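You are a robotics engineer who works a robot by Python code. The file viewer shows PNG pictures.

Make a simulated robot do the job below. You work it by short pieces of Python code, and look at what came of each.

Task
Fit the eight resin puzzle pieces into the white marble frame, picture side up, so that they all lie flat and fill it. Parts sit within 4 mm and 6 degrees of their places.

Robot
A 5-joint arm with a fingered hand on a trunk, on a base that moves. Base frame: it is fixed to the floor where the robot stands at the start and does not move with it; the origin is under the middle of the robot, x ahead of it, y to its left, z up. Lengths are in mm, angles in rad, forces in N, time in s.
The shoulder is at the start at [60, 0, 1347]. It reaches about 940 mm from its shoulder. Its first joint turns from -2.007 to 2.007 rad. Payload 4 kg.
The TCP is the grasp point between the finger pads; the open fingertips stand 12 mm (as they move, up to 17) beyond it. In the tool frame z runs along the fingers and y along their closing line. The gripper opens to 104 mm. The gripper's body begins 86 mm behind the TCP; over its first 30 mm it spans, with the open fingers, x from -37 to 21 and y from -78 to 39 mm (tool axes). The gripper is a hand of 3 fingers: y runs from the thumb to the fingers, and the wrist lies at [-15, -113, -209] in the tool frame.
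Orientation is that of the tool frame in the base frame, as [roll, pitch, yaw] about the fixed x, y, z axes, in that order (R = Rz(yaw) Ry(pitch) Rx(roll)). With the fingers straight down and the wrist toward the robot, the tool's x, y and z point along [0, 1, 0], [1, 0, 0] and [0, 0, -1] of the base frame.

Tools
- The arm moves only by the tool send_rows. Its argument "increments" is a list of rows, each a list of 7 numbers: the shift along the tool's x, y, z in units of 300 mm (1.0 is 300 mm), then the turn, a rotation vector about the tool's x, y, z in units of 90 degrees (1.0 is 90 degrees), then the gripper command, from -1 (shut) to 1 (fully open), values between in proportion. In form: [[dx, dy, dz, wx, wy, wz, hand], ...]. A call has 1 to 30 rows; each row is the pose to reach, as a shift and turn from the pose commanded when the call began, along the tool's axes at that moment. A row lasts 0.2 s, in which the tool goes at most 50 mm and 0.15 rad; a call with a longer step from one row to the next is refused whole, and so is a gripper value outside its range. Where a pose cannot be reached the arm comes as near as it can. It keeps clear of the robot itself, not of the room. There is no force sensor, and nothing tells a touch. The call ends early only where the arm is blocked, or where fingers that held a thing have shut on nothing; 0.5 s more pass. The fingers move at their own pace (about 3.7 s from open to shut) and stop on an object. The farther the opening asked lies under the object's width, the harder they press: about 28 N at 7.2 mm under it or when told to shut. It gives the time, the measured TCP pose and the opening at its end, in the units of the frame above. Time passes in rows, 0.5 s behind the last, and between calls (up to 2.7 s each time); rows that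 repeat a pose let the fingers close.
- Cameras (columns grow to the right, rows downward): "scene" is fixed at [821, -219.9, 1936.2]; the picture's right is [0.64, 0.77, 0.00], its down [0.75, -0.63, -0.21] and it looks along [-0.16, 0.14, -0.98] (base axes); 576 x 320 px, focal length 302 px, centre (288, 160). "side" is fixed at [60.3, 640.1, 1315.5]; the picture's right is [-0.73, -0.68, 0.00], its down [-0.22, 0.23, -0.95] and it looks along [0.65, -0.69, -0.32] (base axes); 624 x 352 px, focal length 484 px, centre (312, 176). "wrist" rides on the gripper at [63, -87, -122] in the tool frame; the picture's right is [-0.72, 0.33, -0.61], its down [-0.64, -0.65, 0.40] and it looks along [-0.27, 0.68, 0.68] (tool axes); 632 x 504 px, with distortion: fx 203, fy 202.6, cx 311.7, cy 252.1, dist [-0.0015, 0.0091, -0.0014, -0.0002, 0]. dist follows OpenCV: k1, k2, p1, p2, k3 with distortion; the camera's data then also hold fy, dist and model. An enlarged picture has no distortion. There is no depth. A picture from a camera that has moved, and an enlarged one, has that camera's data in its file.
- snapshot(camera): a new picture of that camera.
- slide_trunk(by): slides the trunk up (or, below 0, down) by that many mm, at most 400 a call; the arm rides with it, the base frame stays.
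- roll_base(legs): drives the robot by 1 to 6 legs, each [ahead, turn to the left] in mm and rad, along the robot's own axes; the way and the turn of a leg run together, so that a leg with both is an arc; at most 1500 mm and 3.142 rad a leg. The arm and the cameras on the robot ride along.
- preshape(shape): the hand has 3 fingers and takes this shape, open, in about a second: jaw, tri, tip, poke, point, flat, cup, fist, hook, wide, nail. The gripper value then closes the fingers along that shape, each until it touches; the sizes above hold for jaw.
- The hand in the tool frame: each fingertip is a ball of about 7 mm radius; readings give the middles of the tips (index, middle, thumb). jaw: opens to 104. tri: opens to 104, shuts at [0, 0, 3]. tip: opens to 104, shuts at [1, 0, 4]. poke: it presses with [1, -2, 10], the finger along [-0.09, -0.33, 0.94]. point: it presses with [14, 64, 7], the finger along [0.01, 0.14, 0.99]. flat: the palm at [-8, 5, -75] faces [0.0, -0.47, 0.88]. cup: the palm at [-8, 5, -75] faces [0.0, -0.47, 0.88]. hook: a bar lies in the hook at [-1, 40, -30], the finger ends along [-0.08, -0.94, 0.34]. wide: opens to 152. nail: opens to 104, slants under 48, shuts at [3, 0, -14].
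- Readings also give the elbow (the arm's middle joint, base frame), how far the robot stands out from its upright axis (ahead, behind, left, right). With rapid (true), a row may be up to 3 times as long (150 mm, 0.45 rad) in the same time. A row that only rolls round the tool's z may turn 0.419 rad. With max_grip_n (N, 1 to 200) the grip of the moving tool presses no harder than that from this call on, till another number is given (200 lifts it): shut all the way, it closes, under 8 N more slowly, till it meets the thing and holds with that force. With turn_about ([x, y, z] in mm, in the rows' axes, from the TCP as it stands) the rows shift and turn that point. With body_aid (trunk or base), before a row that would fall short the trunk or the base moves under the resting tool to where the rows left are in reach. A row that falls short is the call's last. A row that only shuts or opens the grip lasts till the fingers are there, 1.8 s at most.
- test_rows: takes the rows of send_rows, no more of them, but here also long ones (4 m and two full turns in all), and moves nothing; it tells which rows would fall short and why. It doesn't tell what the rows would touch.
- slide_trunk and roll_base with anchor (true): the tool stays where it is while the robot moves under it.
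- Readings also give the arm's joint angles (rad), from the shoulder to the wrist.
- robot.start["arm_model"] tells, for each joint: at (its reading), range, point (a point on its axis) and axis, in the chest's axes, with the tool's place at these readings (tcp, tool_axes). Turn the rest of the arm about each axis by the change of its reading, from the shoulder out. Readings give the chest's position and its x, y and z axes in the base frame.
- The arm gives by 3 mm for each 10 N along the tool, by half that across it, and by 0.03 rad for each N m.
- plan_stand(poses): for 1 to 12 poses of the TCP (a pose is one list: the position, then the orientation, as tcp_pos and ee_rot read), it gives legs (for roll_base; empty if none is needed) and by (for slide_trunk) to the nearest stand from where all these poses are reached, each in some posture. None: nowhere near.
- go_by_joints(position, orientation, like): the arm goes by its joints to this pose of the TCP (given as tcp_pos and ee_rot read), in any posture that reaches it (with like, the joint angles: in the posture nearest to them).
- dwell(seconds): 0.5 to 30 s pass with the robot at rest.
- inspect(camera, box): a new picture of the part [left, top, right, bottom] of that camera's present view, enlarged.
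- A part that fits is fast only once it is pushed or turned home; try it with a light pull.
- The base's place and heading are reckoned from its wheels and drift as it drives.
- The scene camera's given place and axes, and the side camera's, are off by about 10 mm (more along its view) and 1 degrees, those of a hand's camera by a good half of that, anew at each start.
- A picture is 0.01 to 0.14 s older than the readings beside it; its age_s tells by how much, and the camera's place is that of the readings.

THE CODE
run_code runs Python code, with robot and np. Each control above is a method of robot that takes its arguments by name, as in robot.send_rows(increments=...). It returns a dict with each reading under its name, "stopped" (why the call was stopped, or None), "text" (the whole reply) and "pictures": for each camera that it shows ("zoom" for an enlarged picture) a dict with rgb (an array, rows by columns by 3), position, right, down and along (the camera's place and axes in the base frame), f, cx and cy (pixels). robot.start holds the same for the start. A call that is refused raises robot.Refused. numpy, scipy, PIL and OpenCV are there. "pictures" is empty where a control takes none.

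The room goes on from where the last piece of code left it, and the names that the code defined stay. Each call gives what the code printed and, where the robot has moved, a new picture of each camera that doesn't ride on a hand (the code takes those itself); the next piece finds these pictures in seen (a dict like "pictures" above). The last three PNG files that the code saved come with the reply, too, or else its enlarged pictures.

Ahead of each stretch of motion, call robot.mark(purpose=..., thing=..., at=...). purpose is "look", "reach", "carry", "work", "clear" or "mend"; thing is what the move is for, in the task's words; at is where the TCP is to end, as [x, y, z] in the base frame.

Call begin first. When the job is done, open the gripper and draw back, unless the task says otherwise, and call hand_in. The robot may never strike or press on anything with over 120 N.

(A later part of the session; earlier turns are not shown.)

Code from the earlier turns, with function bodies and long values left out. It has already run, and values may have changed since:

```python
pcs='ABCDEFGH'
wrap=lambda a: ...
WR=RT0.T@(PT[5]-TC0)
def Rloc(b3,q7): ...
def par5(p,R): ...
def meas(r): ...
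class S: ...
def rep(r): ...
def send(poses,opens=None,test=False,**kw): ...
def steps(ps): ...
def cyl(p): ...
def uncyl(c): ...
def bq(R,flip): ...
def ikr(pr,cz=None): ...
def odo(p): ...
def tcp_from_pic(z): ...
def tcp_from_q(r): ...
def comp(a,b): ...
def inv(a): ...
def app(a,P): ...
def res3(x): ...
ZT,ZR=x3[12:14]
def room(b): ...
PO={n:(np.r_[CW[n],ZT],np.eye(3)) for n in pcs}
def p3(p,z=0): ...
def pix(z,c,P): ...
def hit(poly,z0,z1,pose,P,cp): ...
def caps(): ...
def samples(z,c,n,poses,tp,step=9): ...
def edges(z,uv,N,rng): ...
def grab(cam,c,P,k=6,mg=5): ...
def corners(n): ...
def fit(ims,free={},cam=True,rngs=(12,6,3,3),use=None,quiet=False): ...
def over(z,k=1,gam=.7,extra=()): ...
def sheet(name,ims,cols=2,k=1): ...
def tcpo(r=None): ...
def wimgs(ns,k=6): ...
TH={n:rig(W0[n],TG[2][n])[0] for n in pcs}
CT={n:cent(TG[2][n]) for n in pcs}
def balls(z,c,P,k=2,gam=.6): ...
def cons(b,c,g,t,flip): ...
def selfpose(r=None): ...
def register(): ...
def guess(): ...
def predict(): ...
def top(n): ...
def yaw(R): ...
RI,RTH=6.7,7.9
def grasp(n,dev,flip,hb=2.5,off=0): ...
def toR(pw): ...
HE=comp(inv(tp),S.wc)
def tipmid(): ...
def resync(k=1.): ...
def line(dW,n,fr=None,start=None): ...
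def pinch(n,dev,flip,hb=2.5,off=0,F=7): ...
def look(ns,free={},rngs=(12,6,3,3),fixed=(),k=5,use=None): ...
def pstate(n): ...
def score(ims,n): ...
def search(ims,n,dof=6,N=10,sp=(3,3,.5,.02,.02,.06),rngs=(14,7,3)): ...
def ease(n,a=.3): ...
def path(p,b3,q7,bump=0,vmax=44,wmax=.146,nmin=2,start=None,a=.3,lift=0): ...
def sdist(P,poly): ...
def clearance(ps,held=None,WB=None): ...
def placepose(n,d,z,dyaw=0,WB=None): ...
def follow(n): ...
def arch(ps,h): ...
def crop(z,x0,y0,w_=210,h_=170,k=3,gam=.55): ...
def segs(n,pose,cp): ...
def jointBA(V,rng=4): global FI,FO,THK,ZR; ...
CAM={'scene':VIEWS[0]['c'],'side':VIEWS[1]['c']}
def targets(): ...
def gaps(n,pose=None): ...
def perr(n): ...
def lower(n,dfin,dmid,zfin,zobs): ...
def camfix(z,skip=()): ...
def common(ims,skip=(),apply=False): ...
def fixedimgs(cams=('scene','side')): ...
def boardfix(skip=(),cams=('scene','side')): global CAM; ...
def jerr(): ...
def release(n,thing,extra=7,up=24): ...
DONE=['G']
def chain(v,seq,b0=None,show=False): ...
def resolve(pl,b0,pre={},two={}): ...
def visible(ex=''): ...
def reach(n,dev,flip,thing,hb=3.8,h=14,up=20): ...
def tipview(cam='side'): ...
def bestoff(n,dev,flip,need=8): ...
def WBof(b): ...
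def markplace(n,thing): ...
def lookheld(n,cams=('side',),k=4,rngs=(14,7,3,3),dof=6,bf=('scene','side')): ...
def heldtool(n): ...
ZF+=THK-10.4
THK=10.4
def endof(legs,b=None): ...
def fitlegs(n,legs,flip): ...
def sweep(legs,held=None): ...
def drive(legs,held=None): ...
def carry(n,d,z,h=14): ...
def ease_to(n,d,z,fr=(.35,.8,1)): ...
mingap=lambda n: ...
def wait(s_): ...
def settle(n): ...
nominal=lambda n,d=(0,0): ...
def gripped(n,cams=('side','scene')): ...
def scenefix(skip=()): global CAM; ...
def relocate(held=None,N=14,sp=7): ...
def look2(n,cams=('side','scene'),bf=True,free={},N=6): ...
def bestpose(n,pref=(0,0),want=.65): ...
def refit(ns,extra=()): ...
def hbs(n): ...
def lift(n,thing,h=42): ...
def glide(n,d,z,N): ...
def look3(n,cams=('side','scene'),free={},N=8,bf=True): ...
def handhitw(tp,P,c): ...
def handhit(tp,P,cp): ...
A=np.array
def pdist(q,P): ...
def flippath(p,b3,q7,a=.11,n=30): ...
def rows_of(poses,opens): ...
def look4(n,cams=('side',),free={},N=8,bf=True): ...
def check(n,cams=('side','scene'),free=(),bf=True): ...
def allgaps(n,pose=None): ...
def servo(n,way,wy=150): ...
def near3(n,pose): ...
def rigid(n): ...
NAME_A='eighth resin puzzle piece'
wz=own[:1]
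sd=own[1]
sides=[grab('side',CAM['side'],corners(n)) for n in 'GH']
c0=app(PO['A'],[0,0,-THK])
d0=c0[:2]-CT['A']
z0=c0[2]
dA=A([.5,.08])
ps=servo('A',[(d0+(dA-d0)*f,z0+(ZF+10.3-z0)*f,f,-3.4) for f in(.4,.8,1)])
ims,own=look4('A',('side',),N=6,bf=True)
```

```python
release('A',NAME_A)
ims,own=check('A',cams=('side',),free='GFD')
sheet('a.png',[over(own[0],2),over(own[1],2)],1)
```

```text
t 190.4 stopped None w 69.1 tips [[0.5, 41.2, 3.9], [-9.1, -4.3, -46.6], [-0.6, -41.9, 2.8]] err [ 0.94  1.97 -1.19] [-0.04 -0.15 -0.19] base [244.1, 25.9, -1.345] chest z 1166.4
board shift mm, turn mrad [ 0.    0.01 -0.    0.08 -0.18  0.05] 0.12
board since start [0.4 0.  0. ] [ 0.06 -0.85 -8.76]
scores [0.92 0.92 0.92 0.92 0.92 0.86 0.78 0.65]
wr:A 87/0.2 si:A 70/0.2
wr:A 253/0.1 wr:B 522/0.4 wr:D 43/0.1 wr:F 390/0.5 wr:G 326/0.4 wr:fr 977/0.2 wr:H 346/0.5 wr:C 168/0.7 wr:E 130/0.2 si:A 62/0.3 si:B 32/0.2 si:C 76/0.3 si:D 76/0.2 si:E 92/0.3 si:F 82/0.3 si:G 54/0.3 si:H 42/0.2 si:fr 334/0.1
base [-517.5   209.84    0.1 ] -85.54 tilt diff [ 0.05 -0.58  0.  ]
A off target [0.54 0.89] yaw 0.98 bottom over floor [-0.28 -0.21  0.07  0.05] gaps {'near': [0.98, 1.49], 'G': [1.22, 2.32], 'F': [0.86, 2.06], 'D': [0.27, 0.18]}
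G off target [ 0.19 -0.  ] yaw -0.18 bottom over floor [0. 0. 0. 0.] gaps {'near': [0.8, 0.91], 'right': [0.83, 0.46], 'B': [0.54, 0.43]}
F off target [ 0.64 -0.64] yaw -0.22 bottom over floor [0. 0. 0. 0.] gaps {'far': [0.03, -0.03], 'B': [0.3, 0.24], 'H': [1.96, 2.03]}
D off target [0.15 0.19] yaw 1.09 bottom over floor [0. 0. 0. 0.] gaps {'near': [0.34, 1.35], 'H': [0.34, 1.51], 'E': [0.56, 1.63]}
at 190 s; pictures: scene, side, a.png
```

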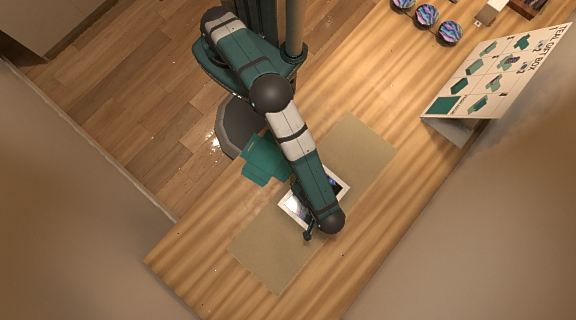

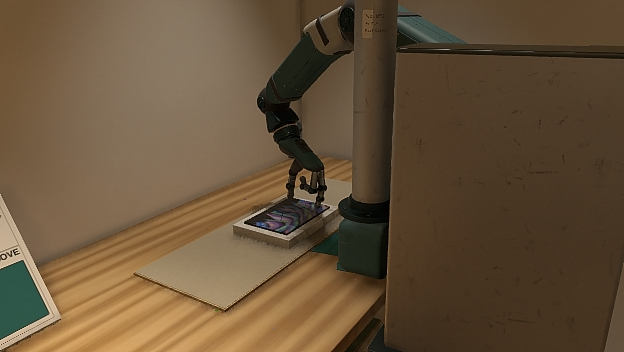

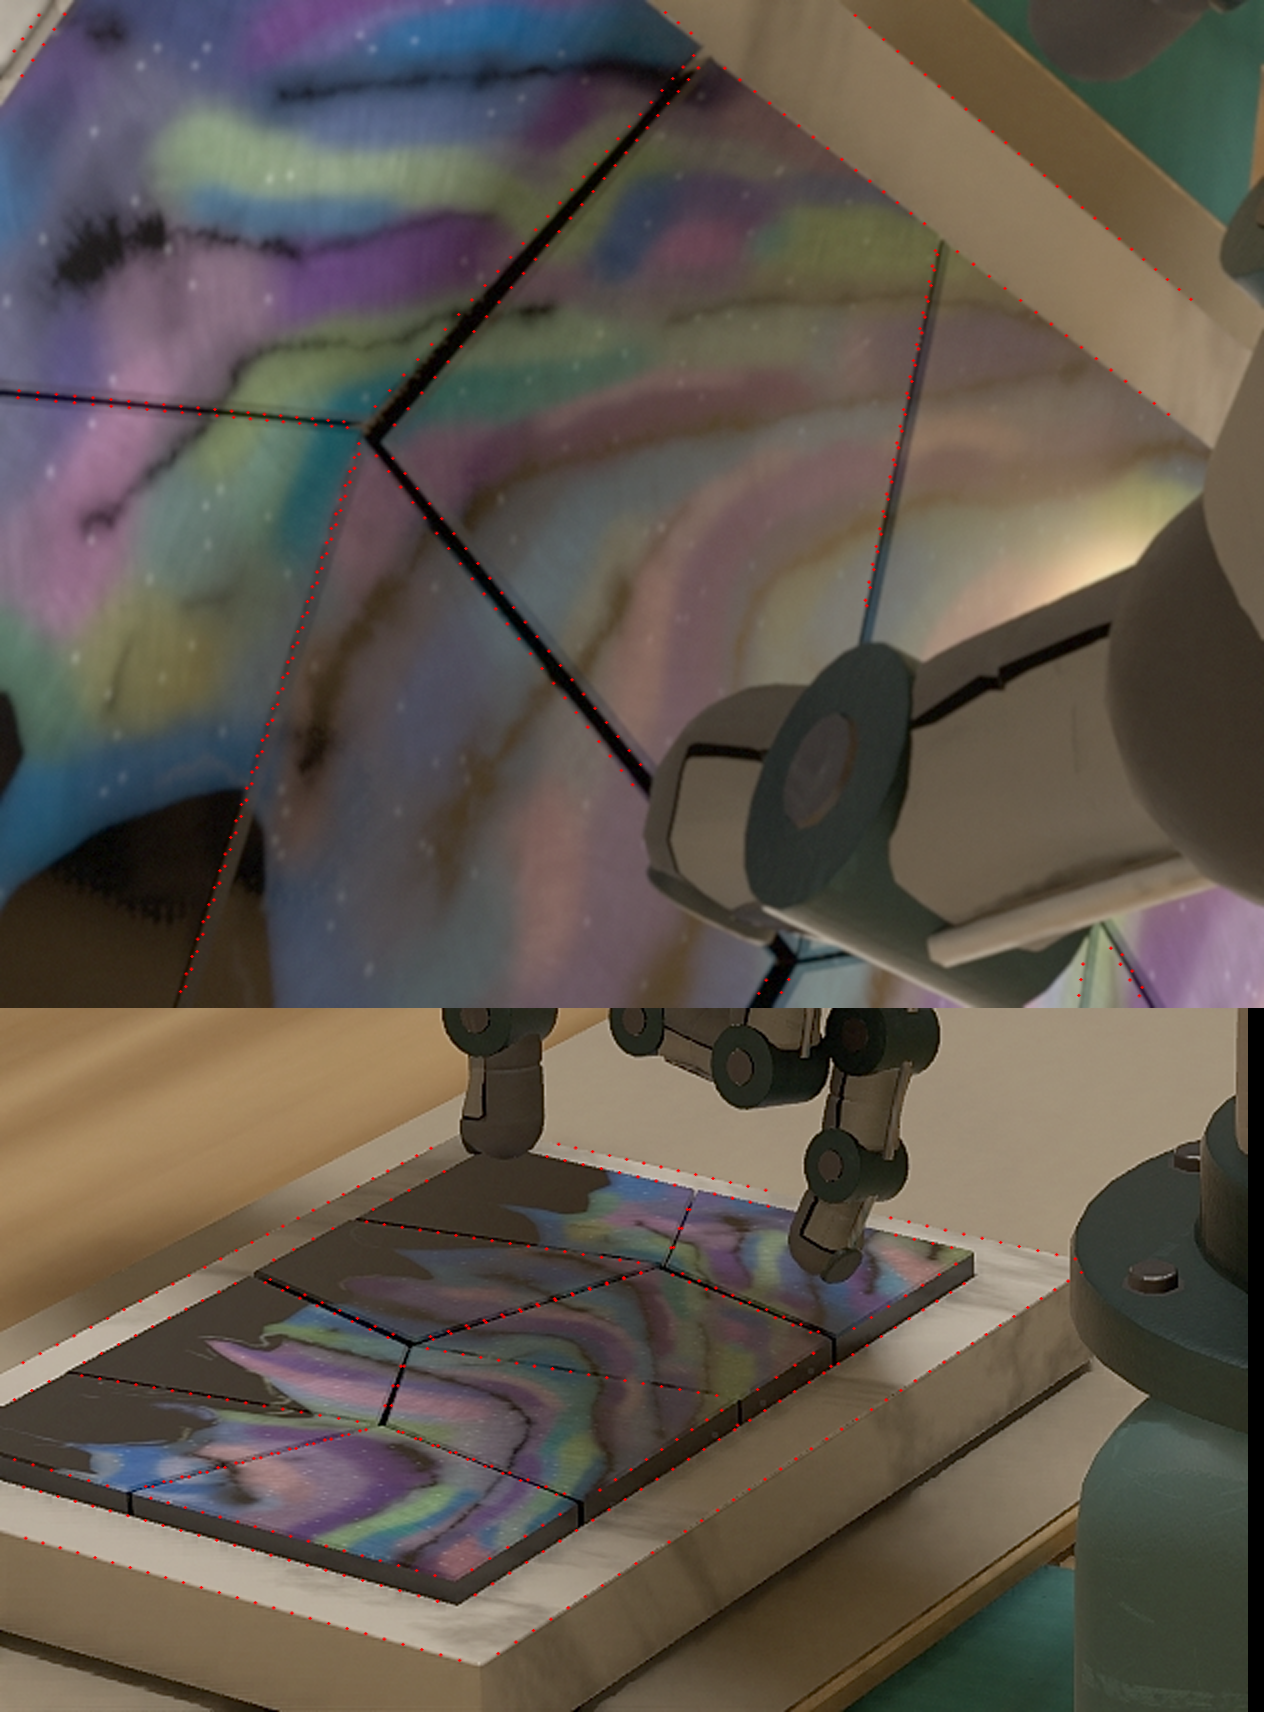

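```python
settle('A')
pc_,Rc_=S.cmd;b3_,q7_,_=par5(pc_,Rc_)
tW=A([-150.,-190.,1060.]);tR=app(inv(S.WB),tW)
ps=arch(path(tR,b3_+.15,q7_,vmax=40,a=.3),25)
print(len(ps),steps(ps),clearance(ps),ikr(ps[-1])[0],[np.round(app(comp(S.WB,x),[WR,HE[0]])).tolist() for x in ps[::3]])
tx=robot.test_rows(increments=rows_of(ps,[104]*len(ps)))['text'];assert 'every row' in tx,tx
assert clearance(ps).min()>=20
robot.mark(purpose='clear',thing='white marble frame with the eight resin puzzle pieces',at=odo(ps[-1][0]))
send(ps,[104]*len(ps))
predict();boardfix(''.join(DONE))
fx=[grab(c,CAM[c],corners(n)) for c in('side','scene') for n in 'EHAB']
keep=dict(PO)
fit(fx,{n:6 for n in pcs},cam=False,rngs=(5,3,2),quiet=True)
for n in pcs:print(n,'off',(PO[n][0][:2]-CT[n]).round(1),'yaw',np.degrees(wrap(yaw(PO[n][1])-TH[n])).round(1),'corner heights over floor',(top(n)[:,2]-THK-ZF).round(1))
PO.update(keep)
zs=[grab(c,CAM[c],corners('fr'),k) for c,k in(('scene',3.6),('side',5))]
sheet('a.png',[z['rgb'] for z in zs],1,2)
sheet('b.png',[robot.start['pictures']['scene']['rgb'],robot.snapshot(camera='scene')['pictures']['scene']['rgb']],1,2)
```

```text
10 (np.float64(38.74209217986526), 0.06269641818571943) [ 41  58  82 108 147 165 182 193 196 192] [-0.75  0.65  0.    1.39  0.    1.57  2.87] [[[69.0, -56.0, 1140.0], [51.0, -128.0, 1055.0]], [[21.0, -126.0, 1210.0], [-3.0, -197.0, 1125.0]], [[-53.0, -202.0, 1274.0], [-85.0, -272.0, 1190.0]], [[-94.0, -234.0, 1288.0], [-130.0, -302.0, 1204.0]]]
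t 192.9 stopped None w 97.4 tips [[-0.8, 58.4, 2.3], [-9.1, -4.3, -46.6], [0.2, -60.2, 1.8]] err [ 0.62 -0.88 -3.5 ] [-0.34  0.27 -0.17] base [244.1, 25.9, -1.345] chest z 1166.4
board shift mm, turn mrad [-0.03  0.03  0.03 -0.04  0.37  0.03] 0.12
board since start [0.37 0.03 0.03] [ 0.03 -0.48 -8.73]
A off [0.3 0.6] yaw 0.9 corner heights over floor [-0.  -0.1 -0.1 -0. ]
B off [ 0.3 -0.4] yaw -0.3 corner heights over floor [-0.5 -0.1 -0.  -0.5]
C off [ 0.2 -0.2] yaw -0.3 corner heights over floor [-0.5 -0.4 -0.  -0.2]
D off [ 0.1 -0.2] yaw 1.0 corner heights over floor [-0.2 -0.2 -0.3 -0.2]
E off [-0.5  0.7] yaw 0.1 corner heights over floor [0.1 0.1 0.1 0.1]
F off [ 0.8 -1.2] yaw 0.1 corner heights over floor [-0.1 -0.2 -0.4 -0.3]
G off [ 0.3 -0.5] yaw -0.5 corner heights over floor [-0.1  0.1 -0.2 -0.3]
H off [0.3 0.6] yaw -0.5 corner heights over floor [-0.   0.1 -0.  -0.3]
at 196 s; pictures: scene, side, a.png, b.png
```

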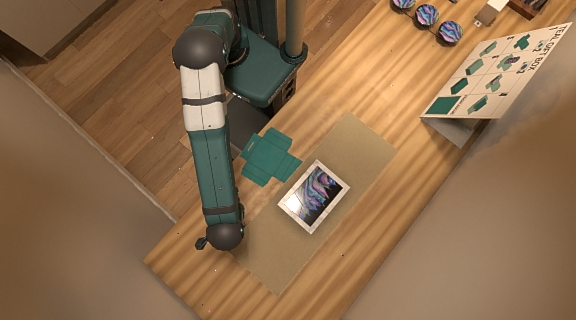

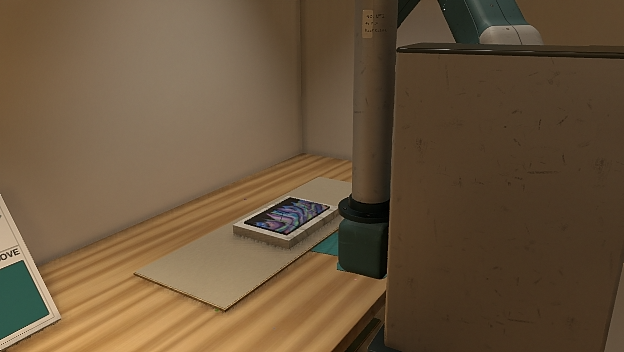

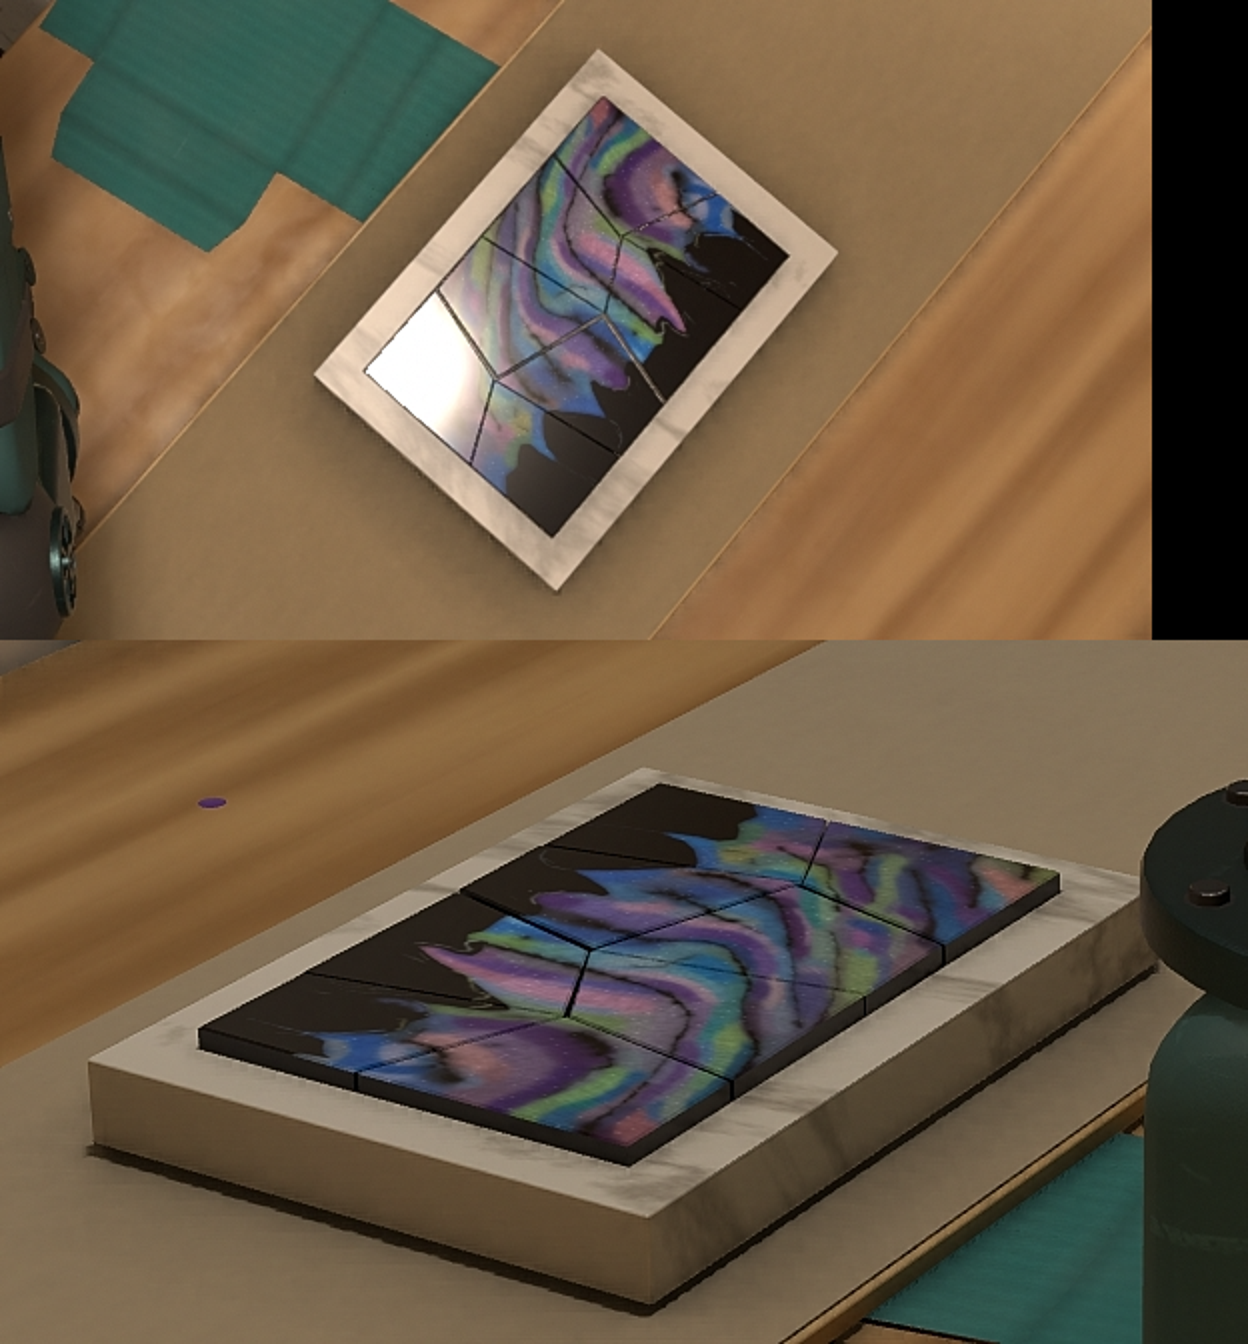

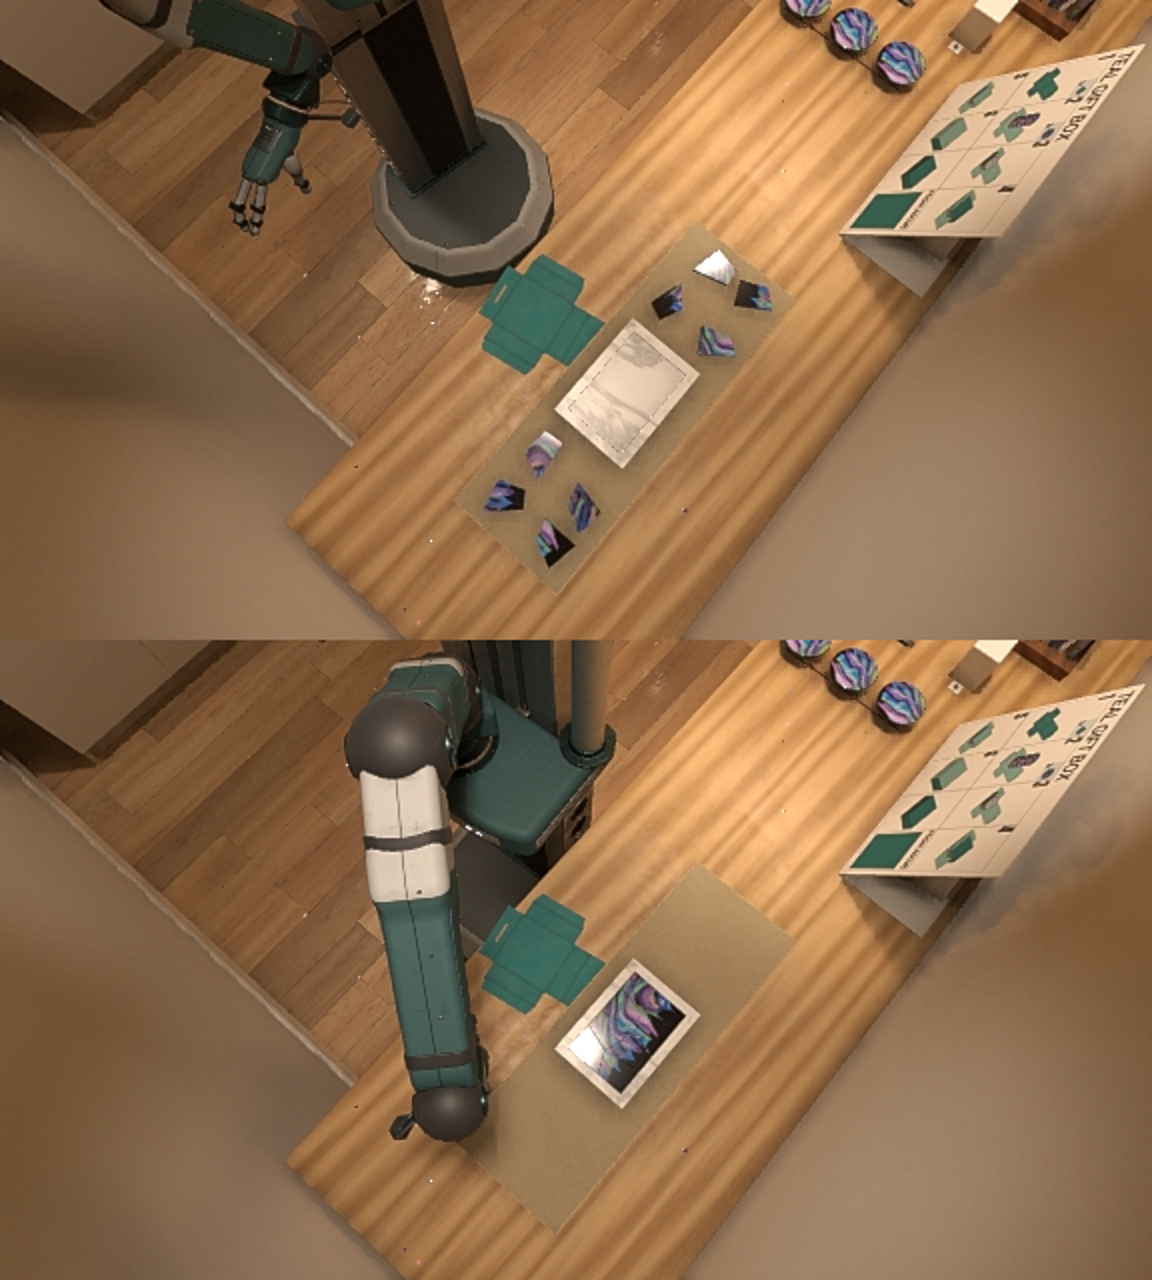

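Request:
hand_in()

```text
Handed in.
```

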